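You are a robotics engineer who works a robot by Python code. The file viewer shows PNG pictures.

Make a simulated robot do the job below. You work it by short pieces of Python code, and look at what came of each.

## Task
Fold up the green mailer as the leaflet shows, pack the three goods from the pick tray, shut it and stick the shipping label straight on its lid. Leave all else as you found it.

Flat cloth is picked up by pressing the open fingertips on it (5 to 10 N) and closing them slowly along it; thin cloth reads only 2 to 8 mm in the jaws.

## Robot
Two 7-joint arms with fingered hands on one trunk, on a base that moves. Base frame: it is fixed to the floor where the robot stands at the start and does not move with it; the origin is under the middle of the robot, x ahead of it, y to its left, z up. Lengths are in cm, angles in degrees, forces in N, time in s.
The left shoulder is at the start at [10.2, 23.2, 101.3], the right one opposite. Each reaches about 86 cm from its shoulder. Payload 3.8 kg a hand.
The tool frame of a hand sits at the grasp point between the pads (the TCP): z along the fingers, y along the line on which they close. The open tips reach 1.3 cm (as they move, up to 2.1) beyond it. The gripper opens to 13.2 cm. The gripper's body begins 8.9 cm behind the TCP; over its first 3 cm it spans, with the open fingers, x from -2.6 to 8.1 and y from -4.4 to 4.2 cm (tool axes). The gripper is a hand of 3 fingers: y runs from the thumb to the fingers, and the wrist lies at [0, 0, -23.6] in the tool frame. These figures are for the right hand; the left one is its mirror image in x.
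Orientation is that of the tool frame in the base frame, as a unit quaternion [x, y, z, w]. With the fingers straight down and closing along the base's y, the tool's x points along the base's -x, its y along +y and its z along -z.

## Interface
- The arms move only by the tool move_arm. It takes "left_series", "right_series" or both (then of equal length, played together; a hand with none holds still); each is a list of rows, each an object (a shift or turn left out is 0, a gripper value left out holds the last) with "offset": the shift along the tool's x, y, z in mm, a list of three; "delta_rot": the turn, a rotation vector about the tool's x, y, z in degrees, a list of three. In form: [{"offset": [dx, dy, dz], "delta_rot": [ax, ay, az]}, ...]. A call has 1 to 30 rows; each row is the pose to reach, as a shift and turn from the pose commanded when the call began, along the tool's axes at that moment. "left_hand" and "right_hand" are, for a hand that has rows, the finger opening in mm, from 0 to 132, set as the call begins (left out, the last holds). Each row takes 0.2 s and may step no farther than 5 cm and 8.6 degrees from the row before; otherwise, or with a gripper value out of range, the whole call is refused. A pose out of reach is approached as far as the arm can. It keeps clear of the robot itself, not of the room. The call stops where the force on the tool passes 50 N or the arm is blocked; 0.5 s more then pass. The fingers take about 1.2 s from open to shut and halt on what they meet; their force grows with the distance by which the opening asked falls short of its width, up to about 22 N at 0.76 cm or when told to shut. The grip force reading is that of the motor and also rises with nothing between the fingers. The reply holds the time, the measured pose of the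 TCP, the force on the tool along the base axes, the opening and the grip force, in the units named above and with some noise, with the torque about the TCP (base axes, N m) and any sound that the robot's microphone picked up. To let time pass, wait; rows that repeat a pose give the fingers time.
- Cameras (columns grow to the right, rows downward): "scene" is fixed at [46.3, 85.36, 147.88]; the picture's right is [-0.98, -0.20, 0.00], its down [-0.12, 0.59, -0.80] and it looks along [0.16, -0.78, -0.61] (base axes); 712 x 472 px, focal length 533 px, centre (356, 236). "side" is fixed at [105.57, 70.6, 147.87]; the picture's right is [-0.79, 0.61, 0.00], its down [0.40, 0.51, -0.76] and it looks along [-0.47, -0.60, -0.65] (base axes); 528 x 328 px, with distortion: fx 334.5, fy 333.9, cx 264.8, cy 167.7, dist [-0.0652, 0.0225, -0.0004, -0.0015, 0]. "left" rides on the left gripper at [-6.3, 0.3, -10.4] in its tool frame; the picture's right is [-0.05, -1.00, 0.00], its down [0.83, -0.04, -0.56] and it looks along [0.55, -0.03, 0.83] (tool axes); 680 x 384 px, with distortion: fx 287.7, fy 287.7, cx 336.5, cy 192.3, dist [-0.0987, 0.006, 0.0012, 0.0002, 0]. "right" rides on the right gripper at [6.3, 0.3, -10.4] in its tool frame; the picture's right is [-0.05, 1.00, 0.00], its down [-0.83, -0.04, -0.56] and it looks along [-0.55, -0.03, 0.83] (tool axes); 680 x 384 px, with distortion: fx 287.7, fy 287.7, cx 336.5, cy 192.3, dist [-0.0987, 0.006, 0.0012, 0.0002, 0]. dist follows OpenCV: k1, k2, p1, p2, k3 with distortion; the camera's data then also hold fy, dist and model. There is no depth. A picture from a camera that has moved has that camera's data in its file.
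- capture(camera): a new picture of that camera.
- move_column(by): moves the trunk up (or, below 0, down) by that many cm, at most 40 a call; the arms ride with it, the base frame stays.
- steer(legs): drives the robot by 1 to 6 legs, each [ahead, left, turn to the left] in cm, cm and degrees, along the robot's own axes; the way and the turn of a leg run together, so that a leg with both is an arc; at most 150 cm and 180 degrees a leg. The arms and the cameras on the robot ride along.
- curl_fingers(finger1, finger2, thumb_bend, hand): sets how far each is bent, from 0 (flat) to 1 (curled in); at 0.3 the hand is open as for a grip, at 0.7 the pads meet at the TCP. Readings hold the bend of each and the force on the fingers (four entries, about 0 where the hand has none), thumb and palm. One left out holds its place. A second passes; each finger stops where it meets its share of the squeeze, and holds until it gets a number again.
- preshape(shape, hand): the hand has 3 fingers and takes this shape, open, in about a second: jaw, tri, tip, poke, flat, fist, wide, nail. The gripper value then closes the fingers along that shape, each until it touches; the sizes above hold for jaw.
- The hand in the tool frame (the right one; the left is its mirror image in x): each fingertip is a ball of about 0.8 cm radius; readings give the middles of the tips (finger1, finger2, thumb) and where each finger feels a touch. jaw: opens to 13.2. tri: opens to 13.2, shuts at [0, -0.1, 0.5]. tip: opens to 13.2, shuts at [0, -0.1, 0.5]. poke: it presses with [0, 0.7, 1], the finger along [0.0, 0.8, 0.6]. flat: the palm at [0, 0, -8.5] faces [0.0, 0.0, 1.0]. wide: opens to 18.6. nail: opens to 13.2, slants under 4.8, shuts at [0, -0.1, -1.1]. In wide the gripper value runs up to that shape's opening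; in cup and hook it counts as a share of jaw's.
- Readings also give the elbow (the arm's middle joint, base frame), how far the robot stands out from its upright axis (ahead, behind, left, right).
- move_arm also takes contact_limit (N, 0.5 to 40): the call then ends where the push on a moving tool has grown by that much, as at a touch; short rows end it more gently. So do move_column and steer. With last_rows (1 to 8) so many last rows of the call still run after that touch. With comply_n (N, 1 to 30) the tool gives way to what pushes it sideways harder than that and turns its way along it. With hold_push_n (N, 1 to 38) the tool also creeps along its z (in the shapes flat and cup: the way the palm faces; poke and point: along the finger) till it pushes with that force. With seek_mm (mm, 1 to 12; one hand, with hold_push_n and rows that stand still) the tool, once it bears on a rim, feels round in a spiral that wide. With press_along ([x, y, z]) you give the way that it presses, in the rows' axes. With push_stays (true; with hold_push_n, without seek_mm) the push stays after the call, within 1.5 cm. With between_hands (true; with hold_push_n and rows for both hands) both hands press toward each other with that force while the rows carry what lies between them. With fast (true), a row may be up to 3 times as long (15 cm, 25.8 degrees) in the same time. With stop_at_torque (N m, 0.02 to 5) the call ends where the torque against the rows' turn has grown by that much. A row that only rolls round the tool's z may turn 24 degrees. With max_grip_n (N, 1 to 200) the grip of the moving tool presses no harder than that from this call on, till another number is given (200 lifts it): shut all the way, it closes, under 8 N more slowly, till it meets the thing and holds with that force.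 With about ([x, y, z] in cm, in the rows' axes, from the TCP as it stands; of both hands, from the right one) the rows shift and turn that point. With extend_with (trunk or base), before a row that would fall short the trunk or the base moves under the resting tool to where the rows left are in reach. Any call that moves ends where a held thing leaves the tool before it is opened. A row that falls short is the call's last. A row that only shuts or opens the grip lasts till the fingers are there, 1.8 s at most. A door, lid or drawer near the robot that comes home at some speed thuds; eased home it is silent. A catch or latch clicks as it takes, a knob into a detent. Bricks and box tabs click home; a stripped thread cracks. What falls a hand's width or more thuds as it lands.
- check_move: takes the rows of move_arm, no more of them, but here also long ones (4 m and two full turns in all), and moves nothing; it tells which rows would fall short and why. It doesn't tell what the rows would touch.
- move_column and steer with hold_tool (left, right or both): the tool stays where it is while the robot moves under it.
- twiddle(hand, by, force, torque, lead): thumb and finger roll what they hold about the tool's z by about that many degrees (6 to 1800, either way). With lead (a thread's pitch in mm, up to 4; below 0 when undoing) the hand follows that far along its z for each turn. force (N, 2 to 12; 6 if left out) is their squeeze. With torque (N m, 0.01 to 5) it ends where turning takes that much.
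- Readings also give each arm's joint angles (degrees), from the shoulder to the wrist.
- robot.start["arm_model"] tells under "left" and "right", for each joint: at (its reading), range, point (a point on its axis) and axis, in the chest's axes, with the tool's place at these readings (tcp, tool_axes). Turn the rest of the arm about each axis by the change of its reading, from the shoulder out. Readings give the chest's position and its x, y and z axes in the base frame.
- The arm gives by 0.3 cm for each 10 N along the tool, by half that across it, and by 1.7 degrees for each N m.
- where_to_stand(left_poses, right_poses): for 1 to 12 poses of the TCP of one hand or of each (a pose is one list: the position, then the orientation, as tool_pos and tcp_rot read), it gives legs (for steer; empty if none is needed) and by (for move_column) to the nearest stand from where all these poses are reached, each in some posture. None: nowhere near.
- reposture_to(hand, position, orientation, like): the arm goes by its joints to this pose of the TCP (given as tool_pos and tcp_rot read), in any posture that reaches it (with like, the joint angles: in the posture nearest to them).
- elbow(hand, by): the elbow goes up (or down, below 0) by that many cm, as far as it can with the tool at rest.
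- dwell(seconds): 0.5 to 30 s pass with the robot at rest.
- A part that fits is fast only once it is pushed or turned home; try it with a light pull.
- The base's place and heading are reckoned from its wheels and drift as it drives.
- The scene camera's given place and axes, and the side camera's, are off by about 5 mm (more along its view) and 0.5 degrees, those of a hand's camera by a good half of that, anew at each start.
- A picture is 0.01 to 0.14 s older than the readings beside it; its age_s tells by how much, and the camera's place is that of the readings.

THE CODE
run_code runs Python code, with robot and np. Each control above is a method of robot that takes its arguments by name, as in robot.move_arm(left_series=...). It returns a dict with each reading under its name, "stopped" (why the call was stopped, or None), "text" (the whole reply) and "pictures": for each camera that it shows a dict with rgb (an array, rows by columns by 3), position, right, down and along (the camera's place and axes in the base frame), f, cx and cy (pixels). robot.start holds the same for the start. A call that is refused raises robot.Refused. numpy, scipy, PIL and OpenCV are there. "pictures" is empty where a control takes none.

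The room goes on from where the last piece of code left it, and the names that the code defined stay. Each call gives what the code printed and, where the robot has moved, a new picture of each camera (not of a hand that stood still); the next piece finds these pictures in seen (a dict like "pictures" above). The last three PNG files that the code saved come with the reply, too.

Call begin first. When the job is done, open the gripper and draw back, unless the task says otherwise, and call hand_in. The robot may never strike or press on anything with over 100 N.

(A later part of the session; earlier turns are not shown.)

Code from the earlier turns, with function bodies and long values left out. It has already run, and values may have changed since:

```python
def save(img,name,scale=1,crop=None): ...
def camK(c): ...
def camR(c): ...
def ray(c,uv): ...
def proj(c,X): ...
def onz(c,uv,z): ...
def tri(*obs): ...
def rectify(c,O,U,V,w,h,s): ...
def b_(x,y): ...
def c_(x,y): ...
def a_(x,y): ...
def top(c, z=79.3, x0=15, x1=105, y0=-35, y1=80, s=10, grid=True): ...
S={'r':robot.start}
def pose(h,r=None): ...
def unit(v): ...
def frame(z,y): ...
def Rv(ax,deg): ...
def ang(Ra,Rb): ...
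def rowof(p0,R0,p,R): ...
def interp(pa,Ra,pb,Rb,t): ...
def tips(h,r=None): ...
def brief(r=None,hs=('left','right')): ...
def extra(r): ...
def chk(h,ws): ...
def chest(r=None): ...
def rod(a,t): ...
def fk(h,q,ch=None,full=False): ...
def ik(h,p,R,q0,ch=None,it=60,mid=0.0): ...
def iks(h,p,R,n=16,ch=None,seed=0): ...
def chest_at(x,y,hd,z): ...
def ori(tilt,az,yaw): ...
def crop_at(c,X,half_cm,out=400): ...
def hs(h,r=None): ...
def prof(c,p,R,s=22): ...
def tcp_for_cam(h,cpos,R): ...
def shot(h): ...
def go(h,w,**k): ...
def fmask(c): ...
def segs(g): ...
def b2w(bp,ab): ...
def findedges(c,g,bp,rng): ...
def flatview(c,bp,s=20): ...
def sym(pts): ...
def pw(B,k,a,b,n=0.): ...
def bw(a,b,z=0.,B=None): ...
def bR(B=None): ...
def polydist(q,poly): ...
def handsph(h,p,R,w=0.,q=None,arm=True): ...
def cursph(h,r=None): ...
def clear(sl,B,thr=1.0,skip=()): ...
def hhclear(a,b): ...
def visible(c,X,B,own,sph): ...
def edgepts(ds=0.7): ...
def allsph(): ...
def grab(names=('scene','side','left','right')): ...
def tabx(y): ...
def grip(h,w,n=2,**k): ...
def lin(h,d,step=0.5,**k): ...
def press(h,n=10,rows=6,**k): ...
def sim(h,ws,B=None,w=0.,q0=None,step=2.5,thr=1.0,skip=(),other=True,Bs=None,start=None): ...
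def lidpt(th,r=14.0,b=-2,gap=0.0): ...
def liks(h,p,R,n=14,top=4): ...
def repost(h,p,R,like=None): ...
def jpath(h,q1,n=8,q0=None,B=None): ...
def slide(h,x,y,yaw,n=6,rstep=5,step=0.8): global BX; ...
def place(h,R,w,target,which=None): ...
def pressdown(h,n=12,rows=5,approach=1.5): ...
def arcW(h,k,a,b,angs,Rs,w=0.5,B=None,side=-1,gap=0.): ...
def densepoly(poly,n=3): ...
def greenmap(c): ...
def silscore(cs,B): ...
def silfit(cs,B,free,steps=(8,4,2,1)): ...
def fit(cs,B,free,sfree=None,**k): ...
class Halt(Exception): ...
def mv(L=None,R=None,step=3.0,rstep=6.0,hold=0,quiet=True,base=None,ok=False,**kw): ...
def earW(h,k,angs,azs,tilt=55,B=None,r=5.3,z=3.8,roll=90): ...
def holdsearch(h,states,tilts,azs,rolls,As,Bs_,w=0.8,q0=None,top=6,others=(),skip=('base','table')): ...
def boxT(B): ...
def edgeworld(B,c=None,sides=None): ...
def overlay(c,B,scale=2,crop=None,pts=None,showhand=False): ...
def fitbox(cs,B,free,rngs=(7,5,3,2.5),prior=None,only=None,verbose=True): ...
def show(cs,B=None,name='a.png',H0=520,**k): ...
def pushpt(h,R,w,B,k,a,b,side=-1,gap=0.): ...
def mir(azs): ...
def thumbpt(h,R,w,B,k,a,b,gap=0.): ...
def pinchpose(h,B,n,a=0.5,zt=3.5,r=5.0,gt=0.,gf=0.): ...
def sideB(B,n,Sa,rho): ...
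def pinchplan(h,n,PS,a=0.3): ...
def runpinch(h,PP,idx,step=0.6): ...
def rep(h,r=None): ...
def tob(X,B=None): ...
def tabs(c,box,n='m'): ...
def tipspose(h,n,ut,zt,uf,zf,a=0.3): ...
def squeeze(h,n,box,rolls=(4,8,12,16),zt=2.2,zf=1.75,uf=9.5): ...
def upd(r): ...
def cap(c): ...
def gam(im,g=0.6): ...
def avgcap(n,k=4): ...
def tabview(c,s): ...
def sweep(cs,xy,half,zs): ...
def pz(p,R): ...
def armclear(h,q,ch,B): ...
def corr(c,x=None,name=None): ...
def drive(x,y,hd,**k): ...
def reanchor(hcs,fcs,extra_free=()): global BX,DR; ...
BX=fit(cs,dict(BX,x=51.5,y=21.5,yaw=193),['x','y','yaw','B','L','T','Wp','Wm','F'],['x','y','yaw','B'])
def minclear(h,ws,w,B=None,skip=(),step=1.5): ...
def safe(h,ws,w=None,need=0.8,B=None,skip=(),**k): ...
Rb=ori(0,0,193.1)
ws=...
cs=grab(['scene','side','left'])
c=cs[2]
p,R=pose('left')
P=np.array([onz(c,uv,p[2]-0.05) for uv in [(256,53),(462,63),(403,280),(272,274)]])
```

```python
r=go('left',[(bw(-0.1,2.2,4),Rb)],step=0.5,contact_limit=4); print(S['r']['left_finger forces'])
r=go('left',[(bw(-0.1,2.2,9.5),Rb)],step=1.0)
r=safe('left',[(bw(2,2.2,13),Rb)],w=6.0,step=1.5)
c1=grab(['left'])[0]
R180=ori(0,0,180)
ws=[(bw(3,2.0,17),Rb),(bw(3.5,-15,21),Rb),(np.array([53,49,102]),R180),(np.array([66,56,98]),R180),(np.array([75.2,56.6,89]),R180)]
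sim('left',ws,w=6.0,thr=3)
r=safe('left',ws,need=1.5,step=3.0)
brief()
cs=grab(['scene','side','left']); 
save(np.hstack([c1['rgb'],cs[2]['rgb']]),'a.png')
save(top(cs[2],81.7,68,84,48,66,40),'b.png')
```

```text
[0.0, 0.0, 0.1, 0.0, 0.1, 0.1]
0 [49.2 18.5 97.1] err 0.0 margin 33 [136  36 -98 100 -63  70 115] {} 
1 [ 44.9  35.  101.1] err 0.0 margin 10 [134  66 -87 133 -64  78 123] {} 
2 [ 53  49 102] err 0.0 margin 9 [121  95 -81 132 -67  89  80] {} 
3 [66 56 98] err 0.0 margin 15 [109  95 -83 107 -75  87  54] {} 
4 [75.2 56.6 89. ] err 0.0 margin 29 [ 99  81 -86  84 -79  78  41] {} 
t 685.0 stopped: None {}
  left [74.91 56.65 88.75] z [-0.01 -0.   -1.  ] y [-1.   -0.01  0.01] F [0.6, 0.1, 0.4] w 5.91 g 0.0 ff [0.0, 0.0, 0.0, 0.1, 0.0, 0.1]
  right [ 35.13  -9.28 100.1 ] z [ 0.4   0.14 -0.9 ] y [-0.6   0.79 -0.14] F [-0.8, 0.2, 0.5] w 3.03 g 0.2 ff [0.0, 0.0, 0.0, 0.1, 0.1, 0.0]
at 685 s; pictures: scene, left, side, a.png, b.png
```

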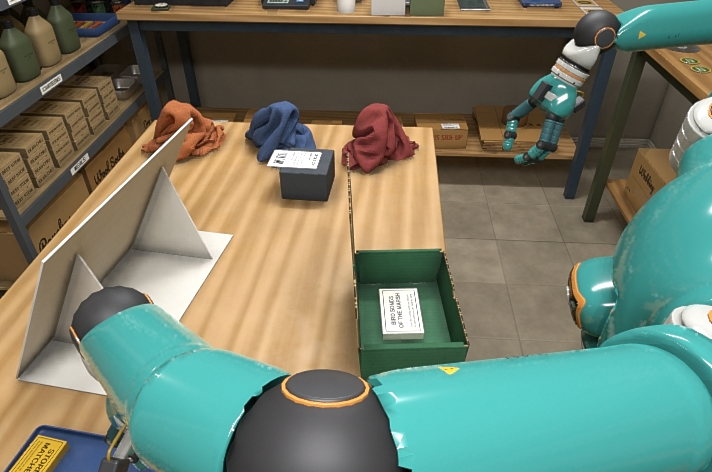

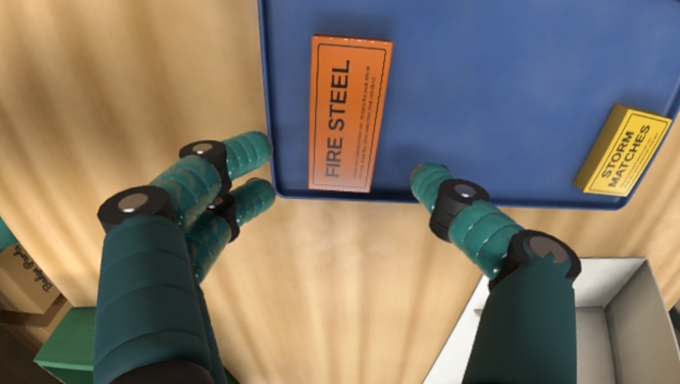

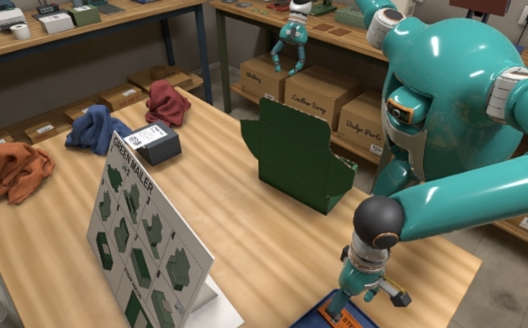

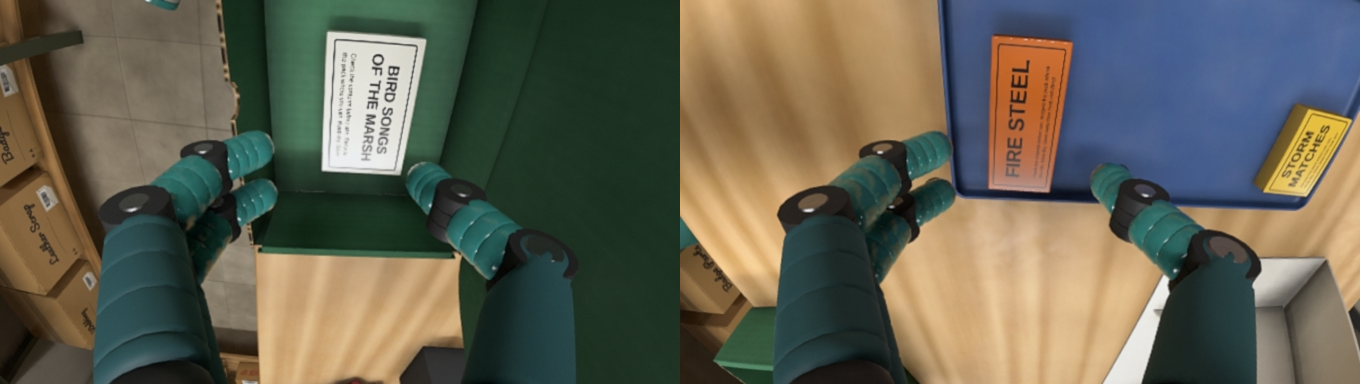

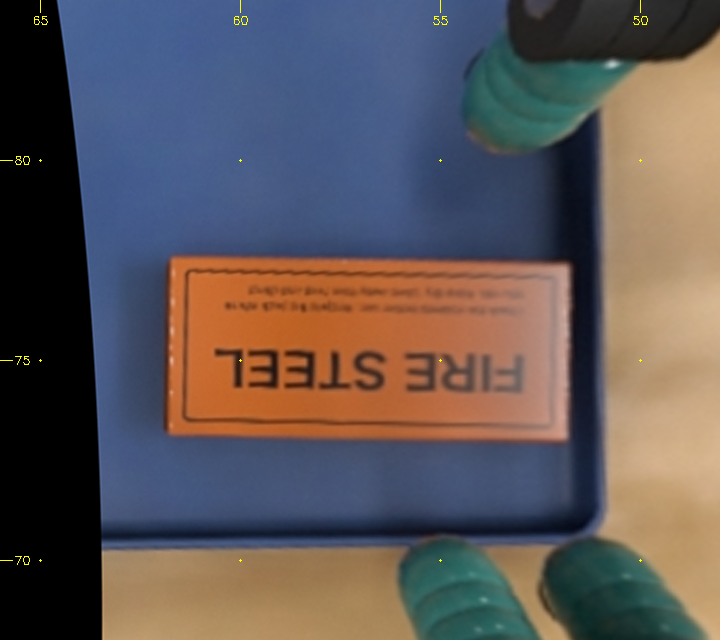

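```python
Rf=ori(0,0,179.2)
r=go('left',[(np.array([75.4,56.8,84.5]),Rf)],step=1.0,left_hand=57,hold=2)
print(pose('left')[0], tips('left'))
c=grab(['left'])[0]; save(top(c,81.7,68,84,48,66,40),'b.png')
r=go('left',[(np.array([75.4,56.8,82.6]),Rf)],step=0.3,contact_limit=2.5)
print(pose('left')[0], tips('left'), S['r']['left_finger forces'])
```

```text
[75.45 56.76 84.64] [[71.91 58.03 84.17]
 [71.8  55.61 84.11]
 [79.24 56.72 84.27]]
[75.32 56.91 82.56] [[71.77 58.17 82.09]
 [71.67 55.75 82.05]
 [79.11 56.88 82.18]] [0.0, 0.0, 0.0, 0.1, 0.1, 0.0]
at 688 s; pictures: scene, left, side, b.png
```

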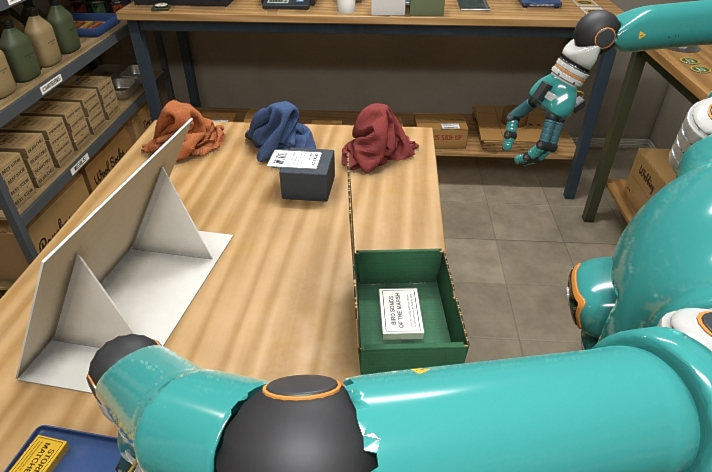

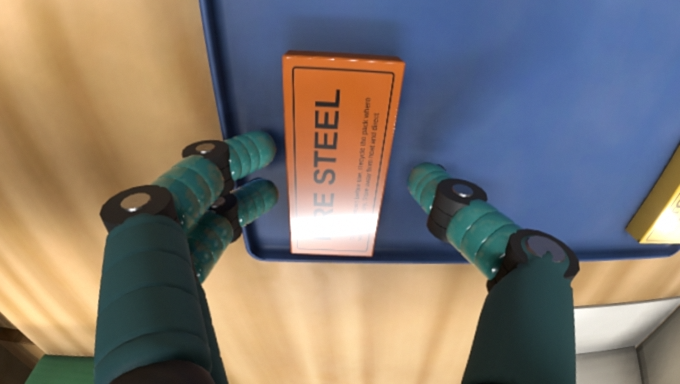

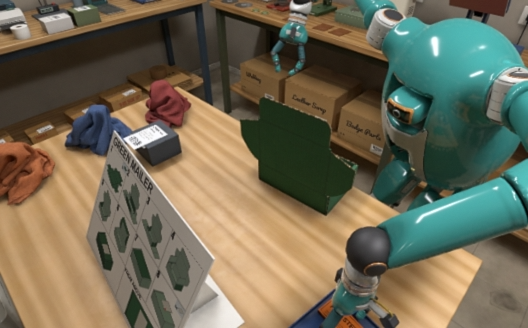

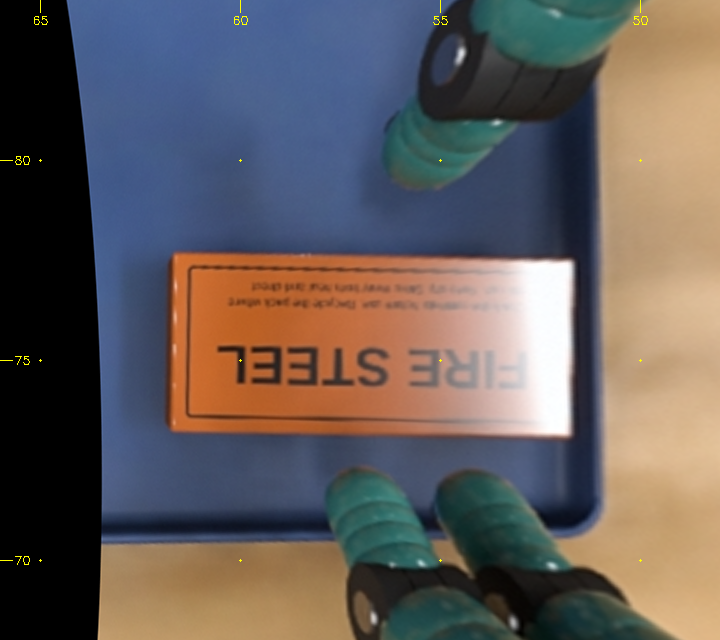

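```python
r=go('left',[(np.array([75.6,56.8,82.5]),Rf),(np.array([75.6,56.8,81.9]),Rf)],step=0.2,contact_limit=2.5)
print(pose('left')[0], tips('left'), S['r']['left_finger forces'], r['stopped'])
r=grip('left',0,n=6,max_grip_n=12)
brief(); print(tips('left'))
p,R=pose('left'); PZ2=p[2]
r=go('left',[(p+[0,0,1.5],R),(p+[0,0,6],R)],step=0.7)
brief()
```

```text
[75.63 56.64 81.93] [[72.1  57.93 81.46]
 [71.97 55.51 81.42]
 [79.42 56.57 81.55]] [0.0, 0.0, 0.0, 0.0, 0.1, 0.1] None
t 691.8 stopped: None {}
  left [75.64 56.63 81.93] z [ 0. -0. -1.] y [-1.    0.02 -0.  ] F [-0.2, 0.1, 0.3] w 4.01 g 12.3 ff [6.0, 5.2, 0.0, 0.0, 11.3, 0.0]
  right [ 35.13  -9.28 100.08] z [ 0.4   0.14 -0.91] y [-0.6   0.79 -0.14] F [0.3, -0.4, -0.3] w 3.03 g 0.1 ff [0.1, 0.0, 0.1, 0.1, 0.0, 0.0]
[[72.9  57.92 81.37]
 [72.82 55.5  81.53]
 [78.6  56.53 81.58]]
t 694.2 stopped: None {}
  left [75.58 56.62 87.94] z [ 0. -0. -1.] y [-1.    0.02 -0.  ] F [0.3, 0.3, -1.1] w 4.01 g 12.1 ff [6.1, 5.2, 0.0, 0.0, 11.2, 0.0]
  right [ 35.12  -9.28 100.08] z [ 0.4   0.14 -0.9 ] y [-0.6   0.79 -0.14] F [-0.2, -0.6, -0.2] w 3.03 g 0.0 ff [0.1, 0.0, 0.0, 0.1, 0.0, 0.0]
at 694 s; pictures: scene, left, side
```

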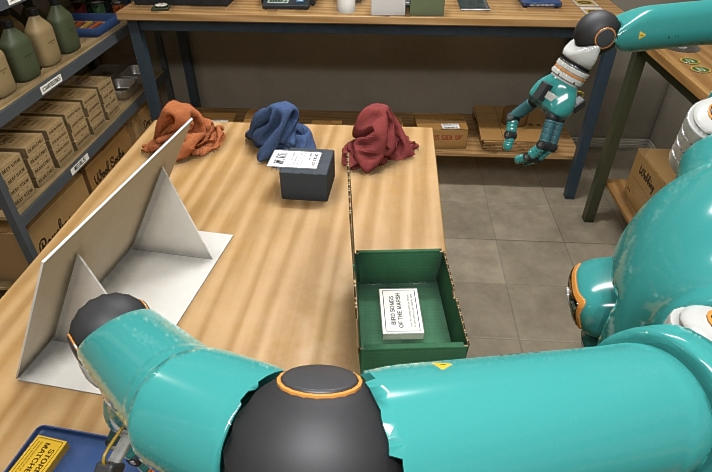

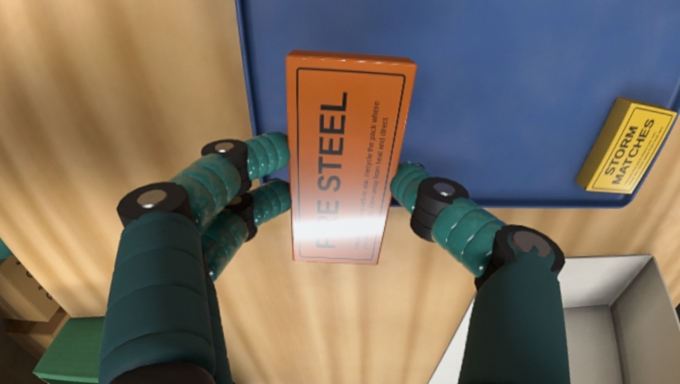

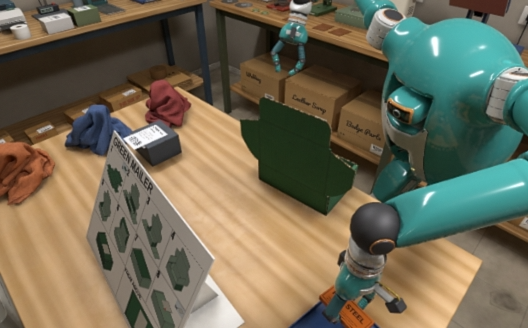

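```python
ws=[(np.array([75,56.6,93]),Rf),(np.array([66,56,100]),R180),(np.array([53,49,102]),R180),(bw(3.5,-15,21),Rb),(bw(3,2.4,17),Rb),(bw(0.5,2.6,12),Rb),(bw(0,2.6,6),Rb)]
r=safe('left',ws,need=1.2,step=2.0,rstep=5)
brief()
c=grab(['left'])[0]; save(c['rgb'],'a.png')
r=go('left',[(bw(0,2.6,4.0),Rb)],step=0.5,contact_limit=3)
r=go('left',[(bw(0,2.6,2.6),Rb)],step=0.15,contact_limit=1.8)
print(np.round(tob(pose('left')[0]),2)); brief()
```

```text
t 703.5 stopped: None {}
  left [52.54 18.52 86.11] z [-0.01 -0.   -1.  ] y [-0.97 -0.23  0.01] F [0.4, 0.0, -1.4] w 4.01 g 12.1 ff [5.5, 5.6, 0.0, 0.0, 11.1, 0.0]
  right [ 35.14  -9.29 100.06] z [ 0.4   0.14 -0.91] y [-0.6   0.79 -0.14] F [0.0, -0.3, -0.4] w 3.03 g 0.0 ff [0.0, 0.1, 0.0, 0.0, 0.0, 0.0]
   note: {'stopped in row 8 (left hand)': "the force on the tool changed by as much as was asked; the commanded pose now lies on the row's line, as far along as the tool got"}
t 706.9 stopped: stopped in row 8 (left hand): the force on the tool changed by as much as was asked; the commanded pose now lies on the row's line, as far along as the tool got {}
  left [52.3  18.87 83.39] z [ 0.  0. -1.] y [-0.97 -0.22 -0.  ] F [1.2, -0.3, 0.4] w 4.02 g 12.1 ff [5.6, 5.9, 0.1, 0.0, 11.7, 0.0]
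[-0.06  2.38  3.26]
t 706.9 stopped: stopped in row 8 (left hand): the force on the tool changed by as much as was asked; the commanded pose now lies on the row's line, as far along as the tool got {}
  left [52.3  18.87 83.39] z [ 0.  0. -1.] y [-0.97 -0.22 -0.  ] F [1.2, -0.3, 0.4] w 4.02 g 12.1 ff [5.6, 5.9, 0.1, 0.0, 11.7, 0.0]
  right [ 35.12  -9.28 100.07] z [ 0.4   0.14 -0.91] y [-0.6   0.79 -0.14] F [-0.4, -0.2, -0.1] w 3.03 g 0.0 ff [0.0, 0.1, 0.0, 0.1, 0.0, 0.0]
at 707 s; pictures: scene, left, side, a.png
```

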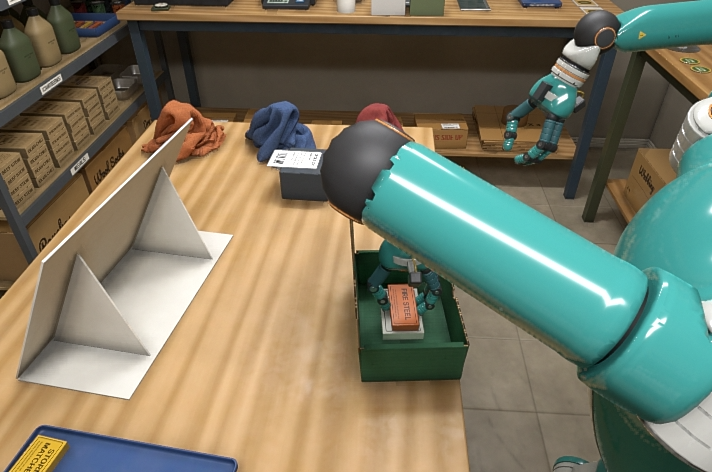

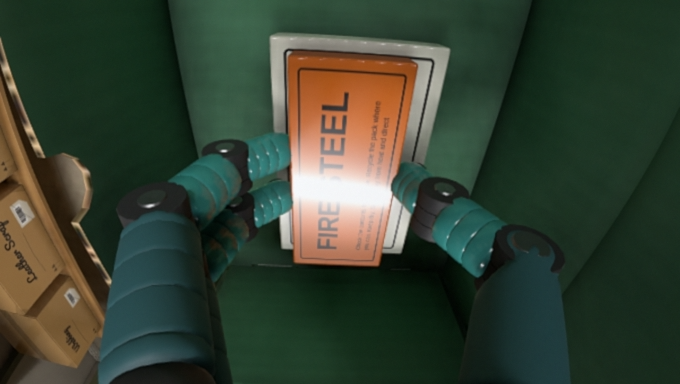

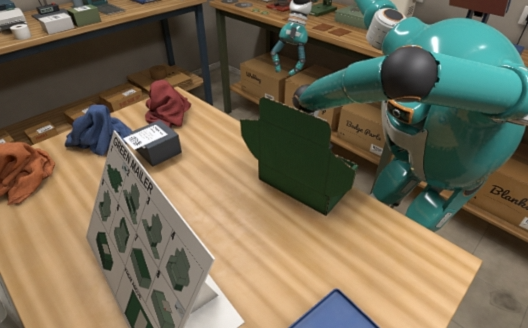

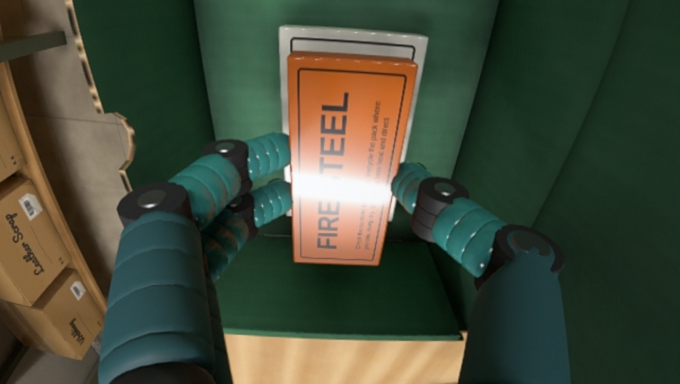

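```python
r=grip('left',56,n=4)
r=go('left',[(bw(0,2.5,9.5),Rb)],step=0.8)
r=safe('left',[(bw(2,2.2,13),Rb)],step=1.5)
c1=grab(['left','scene']); show(c1,BX,'a.png')
ws=[(bw(3,2.0,17),Rb),(bw(3.5,-15,21),Rb),(np.array([53,49,102]),R180),(np.array([66,56,100]),ori(0,0,150))]
r=safe('left',ws,need=1.5,step=3.0)
brief()
M=np.array([96.46,55.97,81.95])
for st in [(13,42,-45),(15,45,-45),(16,50,-45),(17,55,-45),(18,50,-30),(16,45,-30),(20,50,-45),(14,42,-35)]:
    ch=chest_at(*st,112.3)
    out=[]
    for yaw in (178.7,88.7,-1.3):
        q,e,m=ik('left',M,ori(0,0,yaw),np.array([105,70,-95,50,-75,80,{178.7:30,88.7:-60,-1.3:-150}[yaw]],float),ch,mid=0.3); out.append((yaw,round(e,2),int(m),np.round(q).astype(int).tolist()))
    print(st,out)
print({k:v for k,v in S['r'].items() if 'stands' in k or 'out' in k})
```

```text
t 715.7 stopped: None {}
  left [66.02 56.04 99.85] z [-0.01 -0.01 -1.  ] y [-0.86  0.5   0.  ] F [0.2, -0.6, -0.8] w 5.53 g 0.1 ff [0.0, 0.0, 0.1, 0.0, 0.1, 0.1]
  right [ 35.14  -9.28 100.09] z [ 0.4   0.14 -0.9 ] y [-0.6   0.79 -0.14] F [-0.1, -0.9, -0.4] w 3.03 g 0.1 ff [0.0, 0.0, 0.0, 0.1, 0.0, 0.0]
(13, 42, -45) [(178.7, np.float64(0.0), 20, [82, 75, -88, 22, -61, 78, 7]), (88.7, np.float64(0.0), 20, [82, 75, -87, 22, -62, 78, -83]), (-1.3, np.float64(0.29), 0, [80, 75, -81, 23, -67, 79, -172])]
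(15, 45, -45) [(178.7, np.float64(0.0), 40, [84, 82, -88, 42, -65, 73, 19]), (88.7, np.float64(0.0), 40, [84, 82, -88, 42, -65, 73, -71]), (-1.3, np.float64(0.0), 11, [81, 82, -82, 42, -68, 74, -160])]
(16, 50, -45) [(178.7, np.float64(0.0), 42, [87, 80, -88, 47, -68, 73, 27]), (88.7, np.float64(0.0), 42, [87, 80, -88, 47, -68, 73, -63]), (-1.3, np.float64(0.0), 19, [85, 80, -84, 47, -70, 74, -153])]
(17, 55, -45) [(178.7, np.float64(0.0), 41, [90, 77, -88, 49, -70, 73, 33]), (88.7, np.float64(0.0), 41, [90, 77, -88, 49, -70, 73, -57]), (-1.3, np.float64(0.0), 25, [88, 77, -85, 49, -72, 74, -147])]
(18, 50, -30) [(178.7, np.float64(0.0), 25, [97, 53, -89, 27, -73, 79, 23]), (88.7, np.float64(0.0), 25, [97, 53, -89, 27, -73, 79, -67]), (-1.3, np.float64(0.0), 14, [96, 53, -86, 27, -75, 79, -157])]
(16, 45, -30) [(178.7, np.float64(0.72), 8, [95, 50, -87, 11, -71, 81, 9]), (88.7, np.float64(0.71), 8, [95, 50, -87, 11, -71, 81, -81]), (-1.3, np.float64(0.71), 1, [95, 50, -85, 11, -73, 81, -170])]
(20, 50, -45) [(178.7, np.float64(0.0), 46, [87, 89, -89, 66, -71, 69, 37]), (88.7, np.float64(0.0), 46, [87, 89, -89, 66, -71, 69, -53]), (-1.3, np.float64(0.0), 29, [85, 89, -86, 66, -72, 69, -143])]
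(14, 42, -35) [(178.7, np.float64(1.09), 8, [91, 58, -87, 11, -69, 80, 5]), (88.7, np.float64(1.08), 8, [91, 58, -87, 11, -69, 80, -85]), (-1.3, np.float64(1.91), 0, [90, 58, -83, 12, -73, 81, -172])]
{"left joints allow a turn about the tool's z of": [190.0, -150.0], 'stands out': [52.7, 28.0, 58.7, 61.6]}
at 716 s; pictures: scene, left, side, a.png
```

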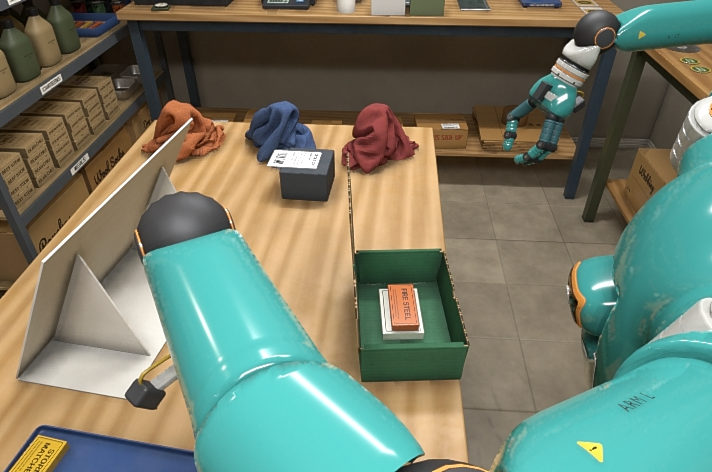

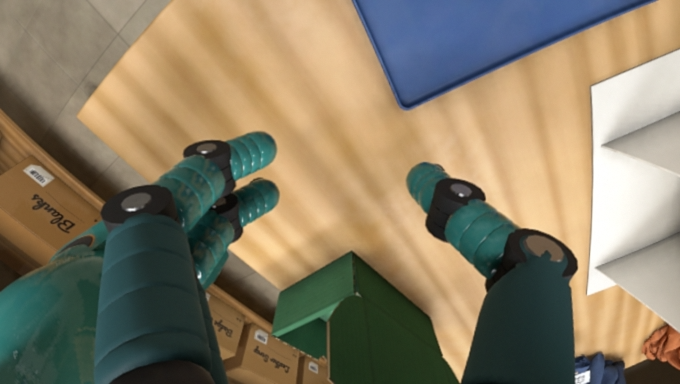

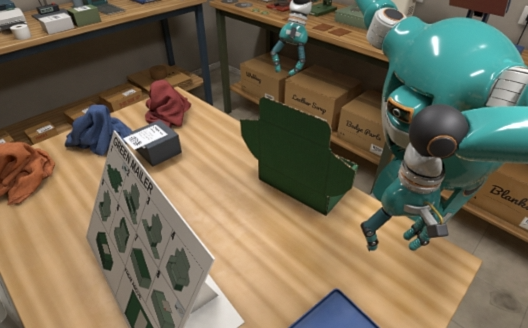

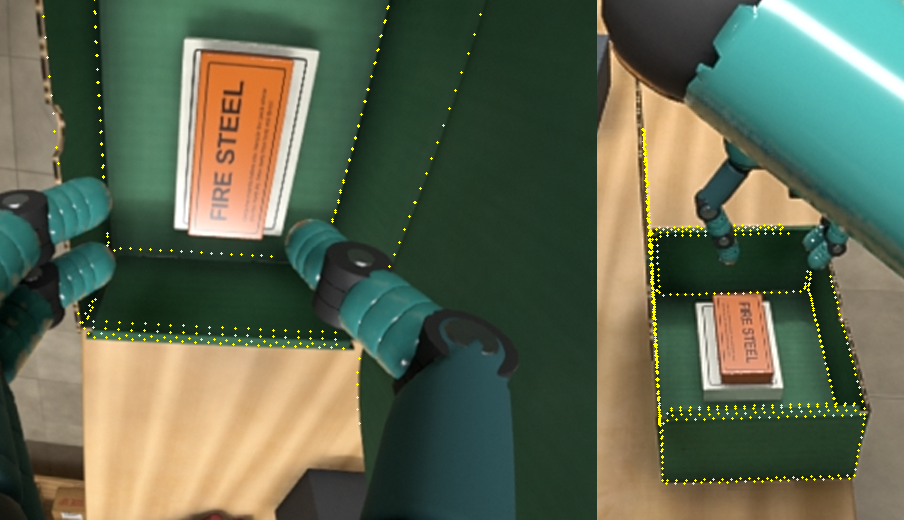

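```python
pr,Rr=pose('right'); RPARK=(pr.copy(),Rr.copy())
ws=[(np.array([33,-10,98]),ori(10,110,200))]
sim('right',ws,w=3); print(chk('right',ws))
r=safe('right',ws,need=2)
c=grab(['right'])[0]
im=gam(c['rgb'],0.7) if True else c['rgb']
im=np.ascontiguousarray(im)
import cv2
bx,by,bh=S['r']['robot x, y, heading']
for z,col in ((0,(255,255,0)),(25,(255,0,0)),(78,(0,255,0))):
    P=np.array([[bx+28*np.cos(t),by+28*np.sin(t),z] for t in np.linspace(0,2*np.pi,60)]) if z<50 else np.array([[bx+20*np.cos(t),by+20*np.sin(t),z] for t in np.linspace(0,2*np.pi,60)])
    for u,v in proj(c,P):
        if 0<=u<680 and 0<=v<384: cv2.circle(im,(int(u),int(v)),1,col,-1)
save(im,'a.png',2)
```

```text
0 [ 33 -10  98] err 0.0 margin 9 [ 99 111 -76 123 -63  85  -4] {} 
every row is in reach
right fingertips at the last pose, as now bent (base frame): [[31.2, -11.8, 97.3], [30.4, -9.6, 97.7], [35.2, -9.1, 97.6]]
at 719 s; pictures: scene, right, side, a.png
```

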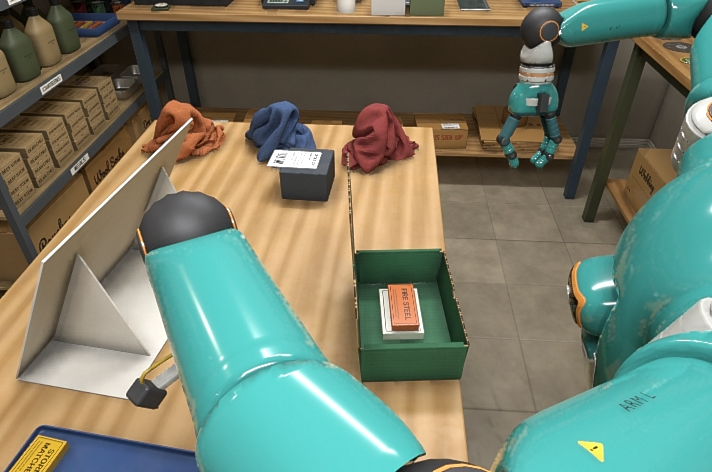

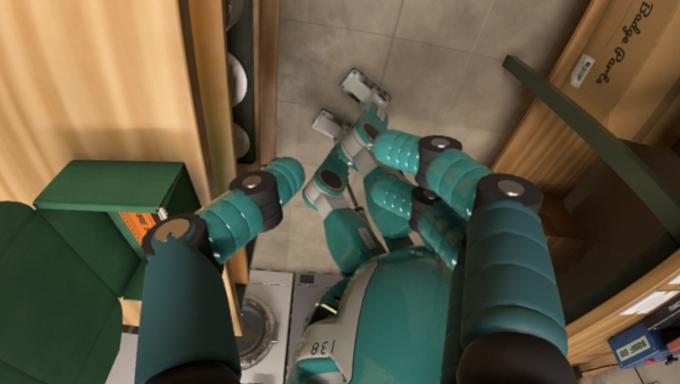

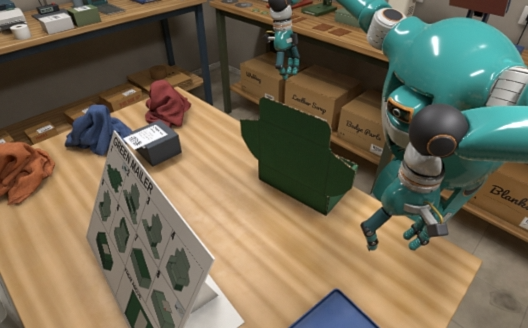

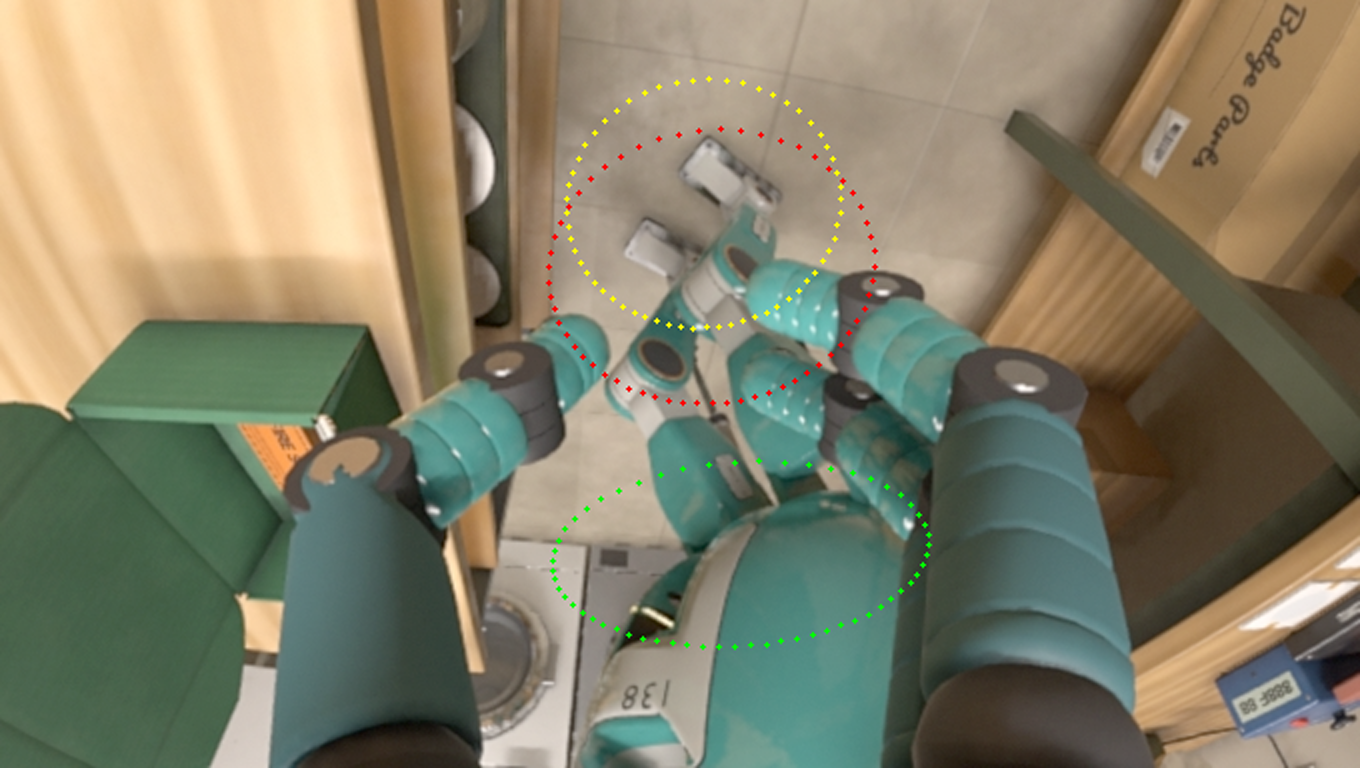

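```python
for nm,uv,zs in [('lknee',(302,192),(30,40,50)),('ltoe',(313,122),(2,)),('rtoe',(341,87),(2,)),('leg foot',(507,60),(0,)),('shelf edge',(278,100),(10,20)),('bench top edge',(620,305),(80,85,90)),('bench top edge2',(565,370),(80,85,90)),('lthigh',(326,225),(55,65)),('belly',(312,315),(80,90))]:
    print(nm,[np.round(onz(c,uv,z),1).tolist() for z in zs])
print(S['r']['right_elbow'],S['r']['left_elbow'],S['r']['stands out'], S['r']['robot x, y, heading'])
sc=grab(['scene'])[0]
for uv in [(636,38),(660,75),(700,118),(586,222)]:
    print(uv,[np.round(onz(sc,uv,z),1).tolist() for z in (0,75,80,85,90)])
```

```text
lknee [[25.4, 57.5, 30.0], [26.7, 47.8, 40.0], [28.0, 38.1, 50.0]]
ltoe [[26.0, 43.7, 2.0]]
rtoe [[19.4, 25.9, 2.0]]
leg foot [[-37.5, -3.2, 0.0]]
shelf edge [[41.1, 33.7, 10.0], [40.5, 28.4, 20.0]]
bench top edge [[-61.7, 27.4, 80.0], [-44.1, 19.2, 85.0], [-26.5, 11.0, 90.0]]
bench top edge2 [[-113.3, 91.1, 80.0], [-86.4, 71.4, 85.0], [-59.5, 51.6, 90.0]]
lthigh [[19.3, 44.2, 55.0], [22.4, 32.4, 65.0]]
belly [[21.3, 47.7, 80.0], [26.4, 24.0, 90.0]]
[5.2, -19.97, 123.32] [45.3, 77.59, 126.07] [52.7, 28.0, 58.7, 61.9] [11.58, 35.22, -17.7]
(636, 38) [[-106.8, -449.0, 0.0], [-29.0, -178.6, 75.0], [-23.8, -160.5, 80.0], [-18.6, -142.5, 85.0], [-13.4, -124.5, 90.0]]
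(660, 75) [[-104.6, -353.7, 0.0], [-27.9, -131.4, 75.0], [-22.8, -116.6, 80.0], [-17.7, -101.8, 85.0], [-12.6, -87.0, 90.0]]
(700, 118) [[-110.5, -275.6, 0.0], [-30.8, -92.8, 75.0], [-25.5, -80.6, 80.0], [-20.2, -68.4, 85.0], [-14.9, -56.2, 90.0]]
(586, 222) [[-20.6, -139.0, 0.0], [13.7, -25.2, 75.0], [15.9, -17.6, 80.0], [18.2, -10.0, 85.0], [20.5, -2.4, 90.0]]
at 719 s; pictures: none, as the robot has not moved
```

```python
r=safe('right',[(np.array([33,-6,101]),ori(15,30,140))],need=2)
r=safe('left',[(np.array([66,66,102]),ori(0,0,150))],need=2)
r=drive(14,44,-45)
brief()
cs=grab(['scene','side','left','right']); show(cs,BX,'a.png')
```

```text
base [12.55, 38.36, -17.7] stopped in leg 1: the robot was blocked (the scanner: something stands in the base's way); the commanded pose is now the measured one {'stops so far': 1, 'stopped in leg 1': "the robot was blocked (the scanner: something stands in the base's way); the commanded pose is now the measured one"}
t 725.9 stopped: stopped in leg 1: the robot was blocked (the scanner: something stands in the base's way); the commanded pose is now the measured one {}
  left [ 67.09  69.59 102.07] z [-0. -0. -1.] y [-0.87  0.5  -0.  ] F [-0.4, -0.4, 0.3] w 5.53 g 0.0 ff [0.0, 0.0, 0.0, 0.0, 0.1, 0.0]
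  right [ 33.94  -2.34 100.96] z [ 0.22  0.13 -0.97] y [-0.76  0.65 -0.09] F [-0.3, 0.8, -0.4] w 3.03 g 0.0 ff [0.1, 0.0, 0.0, 0.0, 0.1, 0.0]
at 726 s; pictures: scene, right, left, side, a.png
```

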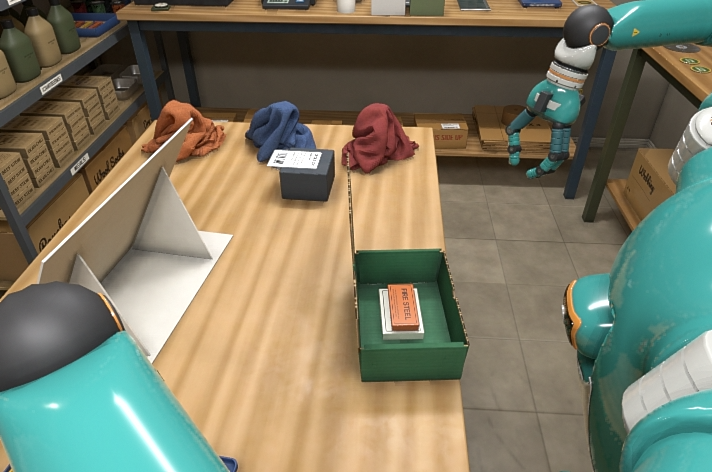

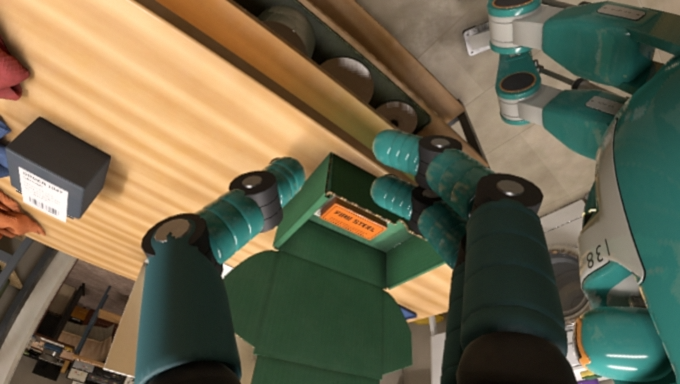

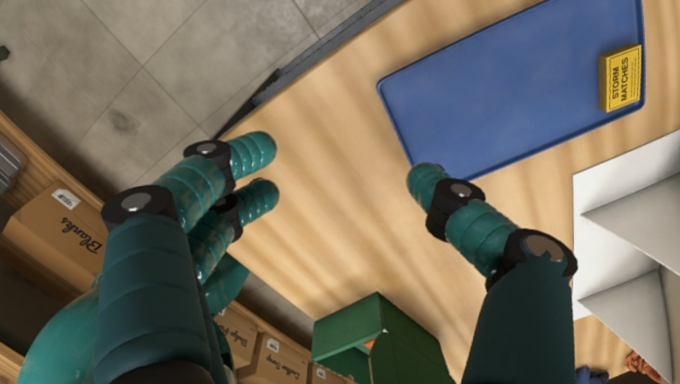

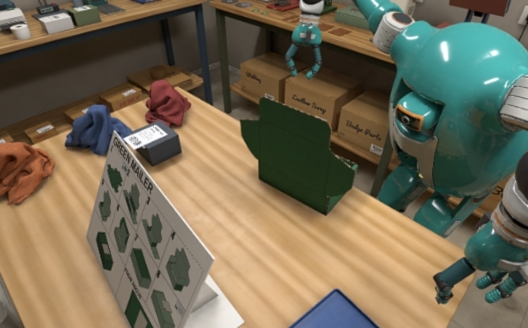

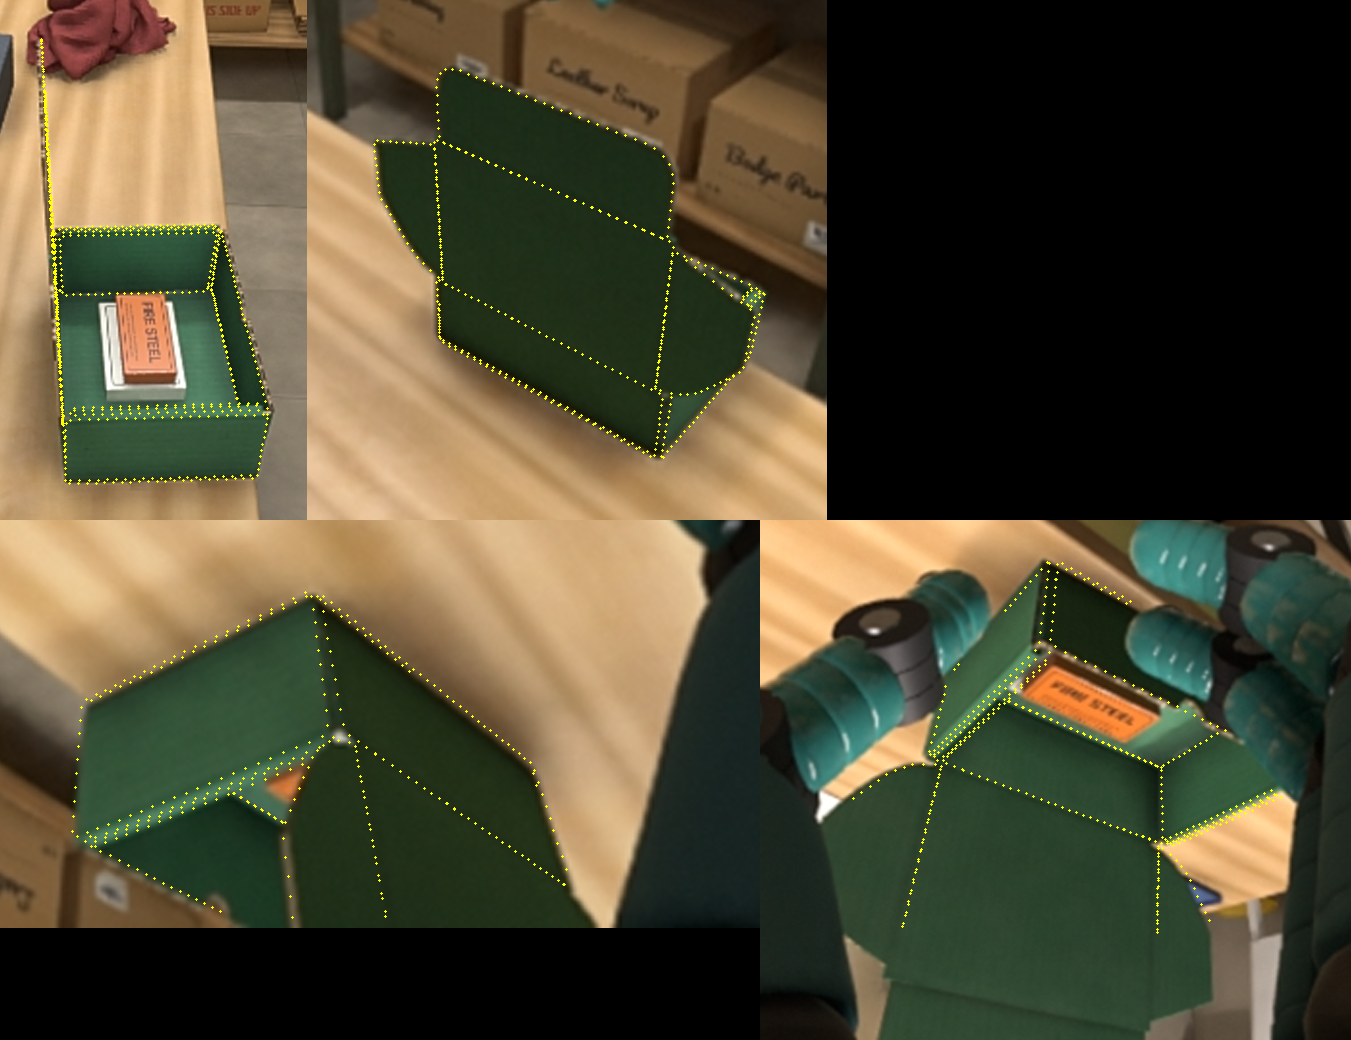

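```python
print(S['r']['chest'] if 'chest' in S['r'] else [k for k in S['r']])
for st in [(10.7,46,-45),(10.7,46,-52),(10.5,48,-55),(10.2,50,-60),(10.7,46,-60),(10.2,50,-50)]:
    for zc in (112.3,106):
        ch=chest_at(*st,zc); out=[]
        for tilt in (0,6,12):
            q,e,m=ik('left',M+[0,0,0.3],ori(tilt,0,178.7),np.array([85,80,-88,40,-70,78,20],float),ch,mid=0.3); out.append((tilt,round(float(e),2),int(m),np.round(q[[1,3]]).astype(int).tolist()))
        print(st,zc,out)
cL=cs[2]; save(top(cL,81.9,88,104,46,64,40),'b.png')
```

```text
['stopped', 'text', 't', 'left_tool_pos', 'left_tcp_rot', 'left_force', 'left_ft_torque', 'left_width', 'left_grip_force', 'left_shape', 'left_bend', 'left_finger forces', 'left_fingertips', 'left_joint angles', 'left_elbow', 'right_tool_pos', 'right_tcp_rot', 'right_force', 'right_ft_torque', 'right_width', 'right_grip_force', 'right_shape', 'right_bend', 'right_finger forces', 'right_fingertips', 'right_joint angles', 'right_elbow', 'trunk travel left (down, up)', 'robot x, y, heading', 'stands out', 'chest position', 'chest axes', 'stops so far', 'stopped in leg 1', 'pictures']
(10.7, 46, -45) 112.3 [(0, 2.37, 0, [62, 2]), (6, 0.0, 23, [74, 26]), (12, 0.0, 44, [83, 46])]
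(10.7, 46, -45) 106 [(0, 0.47, 8, [72, 11]), (6, 0.0, 37, [86, 40]), (12, 0.0, 46, [93, 55])]
(10.7, 46, -52) 112.3 [(0, 0.71, 8, [75, 11]), (6, 0.0, 36, [88, 38]), (12, 0.0, 51, [94, 53])]
(10.7, 46, -52) 106 [(0, 0.0, 24, [89, 27]), (6, 0.0, 41, [98, 47]), (12, 0.0, 42, [104, 60])]
(10.5, 48, -55) 112.3 [(0, 0.44, 8, [77, 11]), (6, 0.0, 38, [90, 40]), (12, 0.0, 50, [97, 54])]
(10.5, 48, -55) 106 [(0, 0.0, 27, [92, 29]), (6, 0.0, 42, [101, 48]), (12, 0.0, 40, [106, 60])]
(10.2, 50, -60) 112.3 [(0, 0.12, 9, [81, 12]), (6, 0.0, 40, [95, 42]), (12, 0.0, 45, [101, 56])]
(10.2, 50, -60) 106 [(0, 0.0, 29, [97, 31]), (6, 0.0, 41, [105, 49]), (12, 0.0, 35, [111, 61])]
(10.7, 46, -60) 112.3 [(0, 0.0, 19, [88, 21]), (6, 0.0, 42, [99, 45]), (12, 0.0, 42, [105, 58])]
(10.7, 46, -60) 106 [(0, 0.0, 31, [101, 34]), (6, 0.0, 37, [109, 51]), (12, 0.0, 32, [115, 62])]
(10.2, 50, -50) 112.3 [(0, 1.79, 2, [66, 4]), (6, 0.0, 27, [78, 30]), (12, 0.0, 46, [87, 48])]
(10.2, 50, -50) 106 [(0, 0.17, 9, [75, 11]), (6, 0.0, 38, [90, 42]), (12, 0.0, 47, [96, 56])]
at 726 s; pictures: b.png
```

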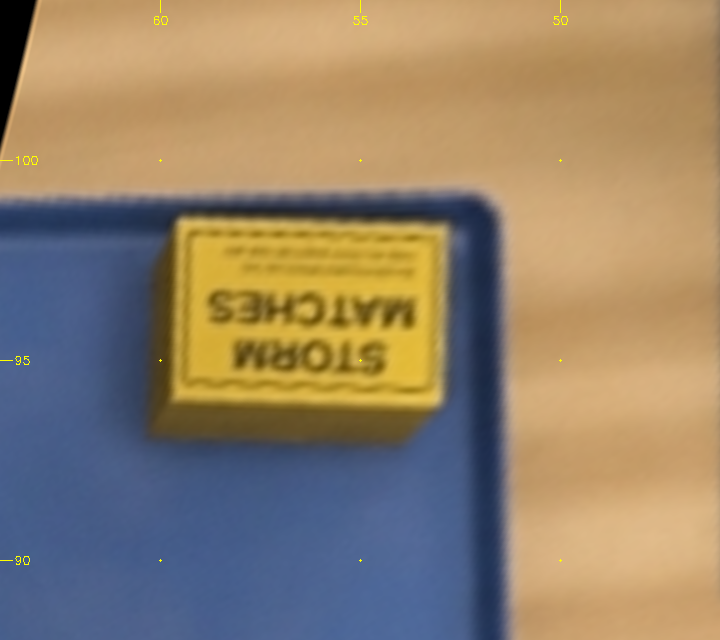

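```python
r=drive(10.6,47,-17.7)
if not r['stopped']:
    r=drive(*S['r']['robot x, y, heading'][:2],-58)
brief(); print(S['r']['right_elbow'])
cs=grab(['scene','side','left','right']); show(cs,BX,'a.png')
```

```text
base [10.51, 47.07, -17.5] None {'stops so far': 1}
base [10.31, 47.01, -57.8] None {'stops so far': 1}
t 730.0 stopped: None {}
  left [ 72.39  35.47 101.98] z [-0. -0. -1.] y [-0.34  0.94  0.  ] F [-1.4, 0.0, 0.8] w 5.53 g 0.1 ff [0.0, 0.1, 0.1, 0.1, 0.0, 0.0]
  right [  0.51   1.94 100.94] z [ 0.25 -0.05 -0.97] y [-0.16  0.98 -0.09] F [-0.8, 1.5, -0.9] w 3.03 g 0.1 ff [0.0, 0.0, 0.0, 0.0, 0.0, 0.1]
[-33.2, 14.29, 123.33]
at 730 s; pictures: scene, right, left, side, a.png
```

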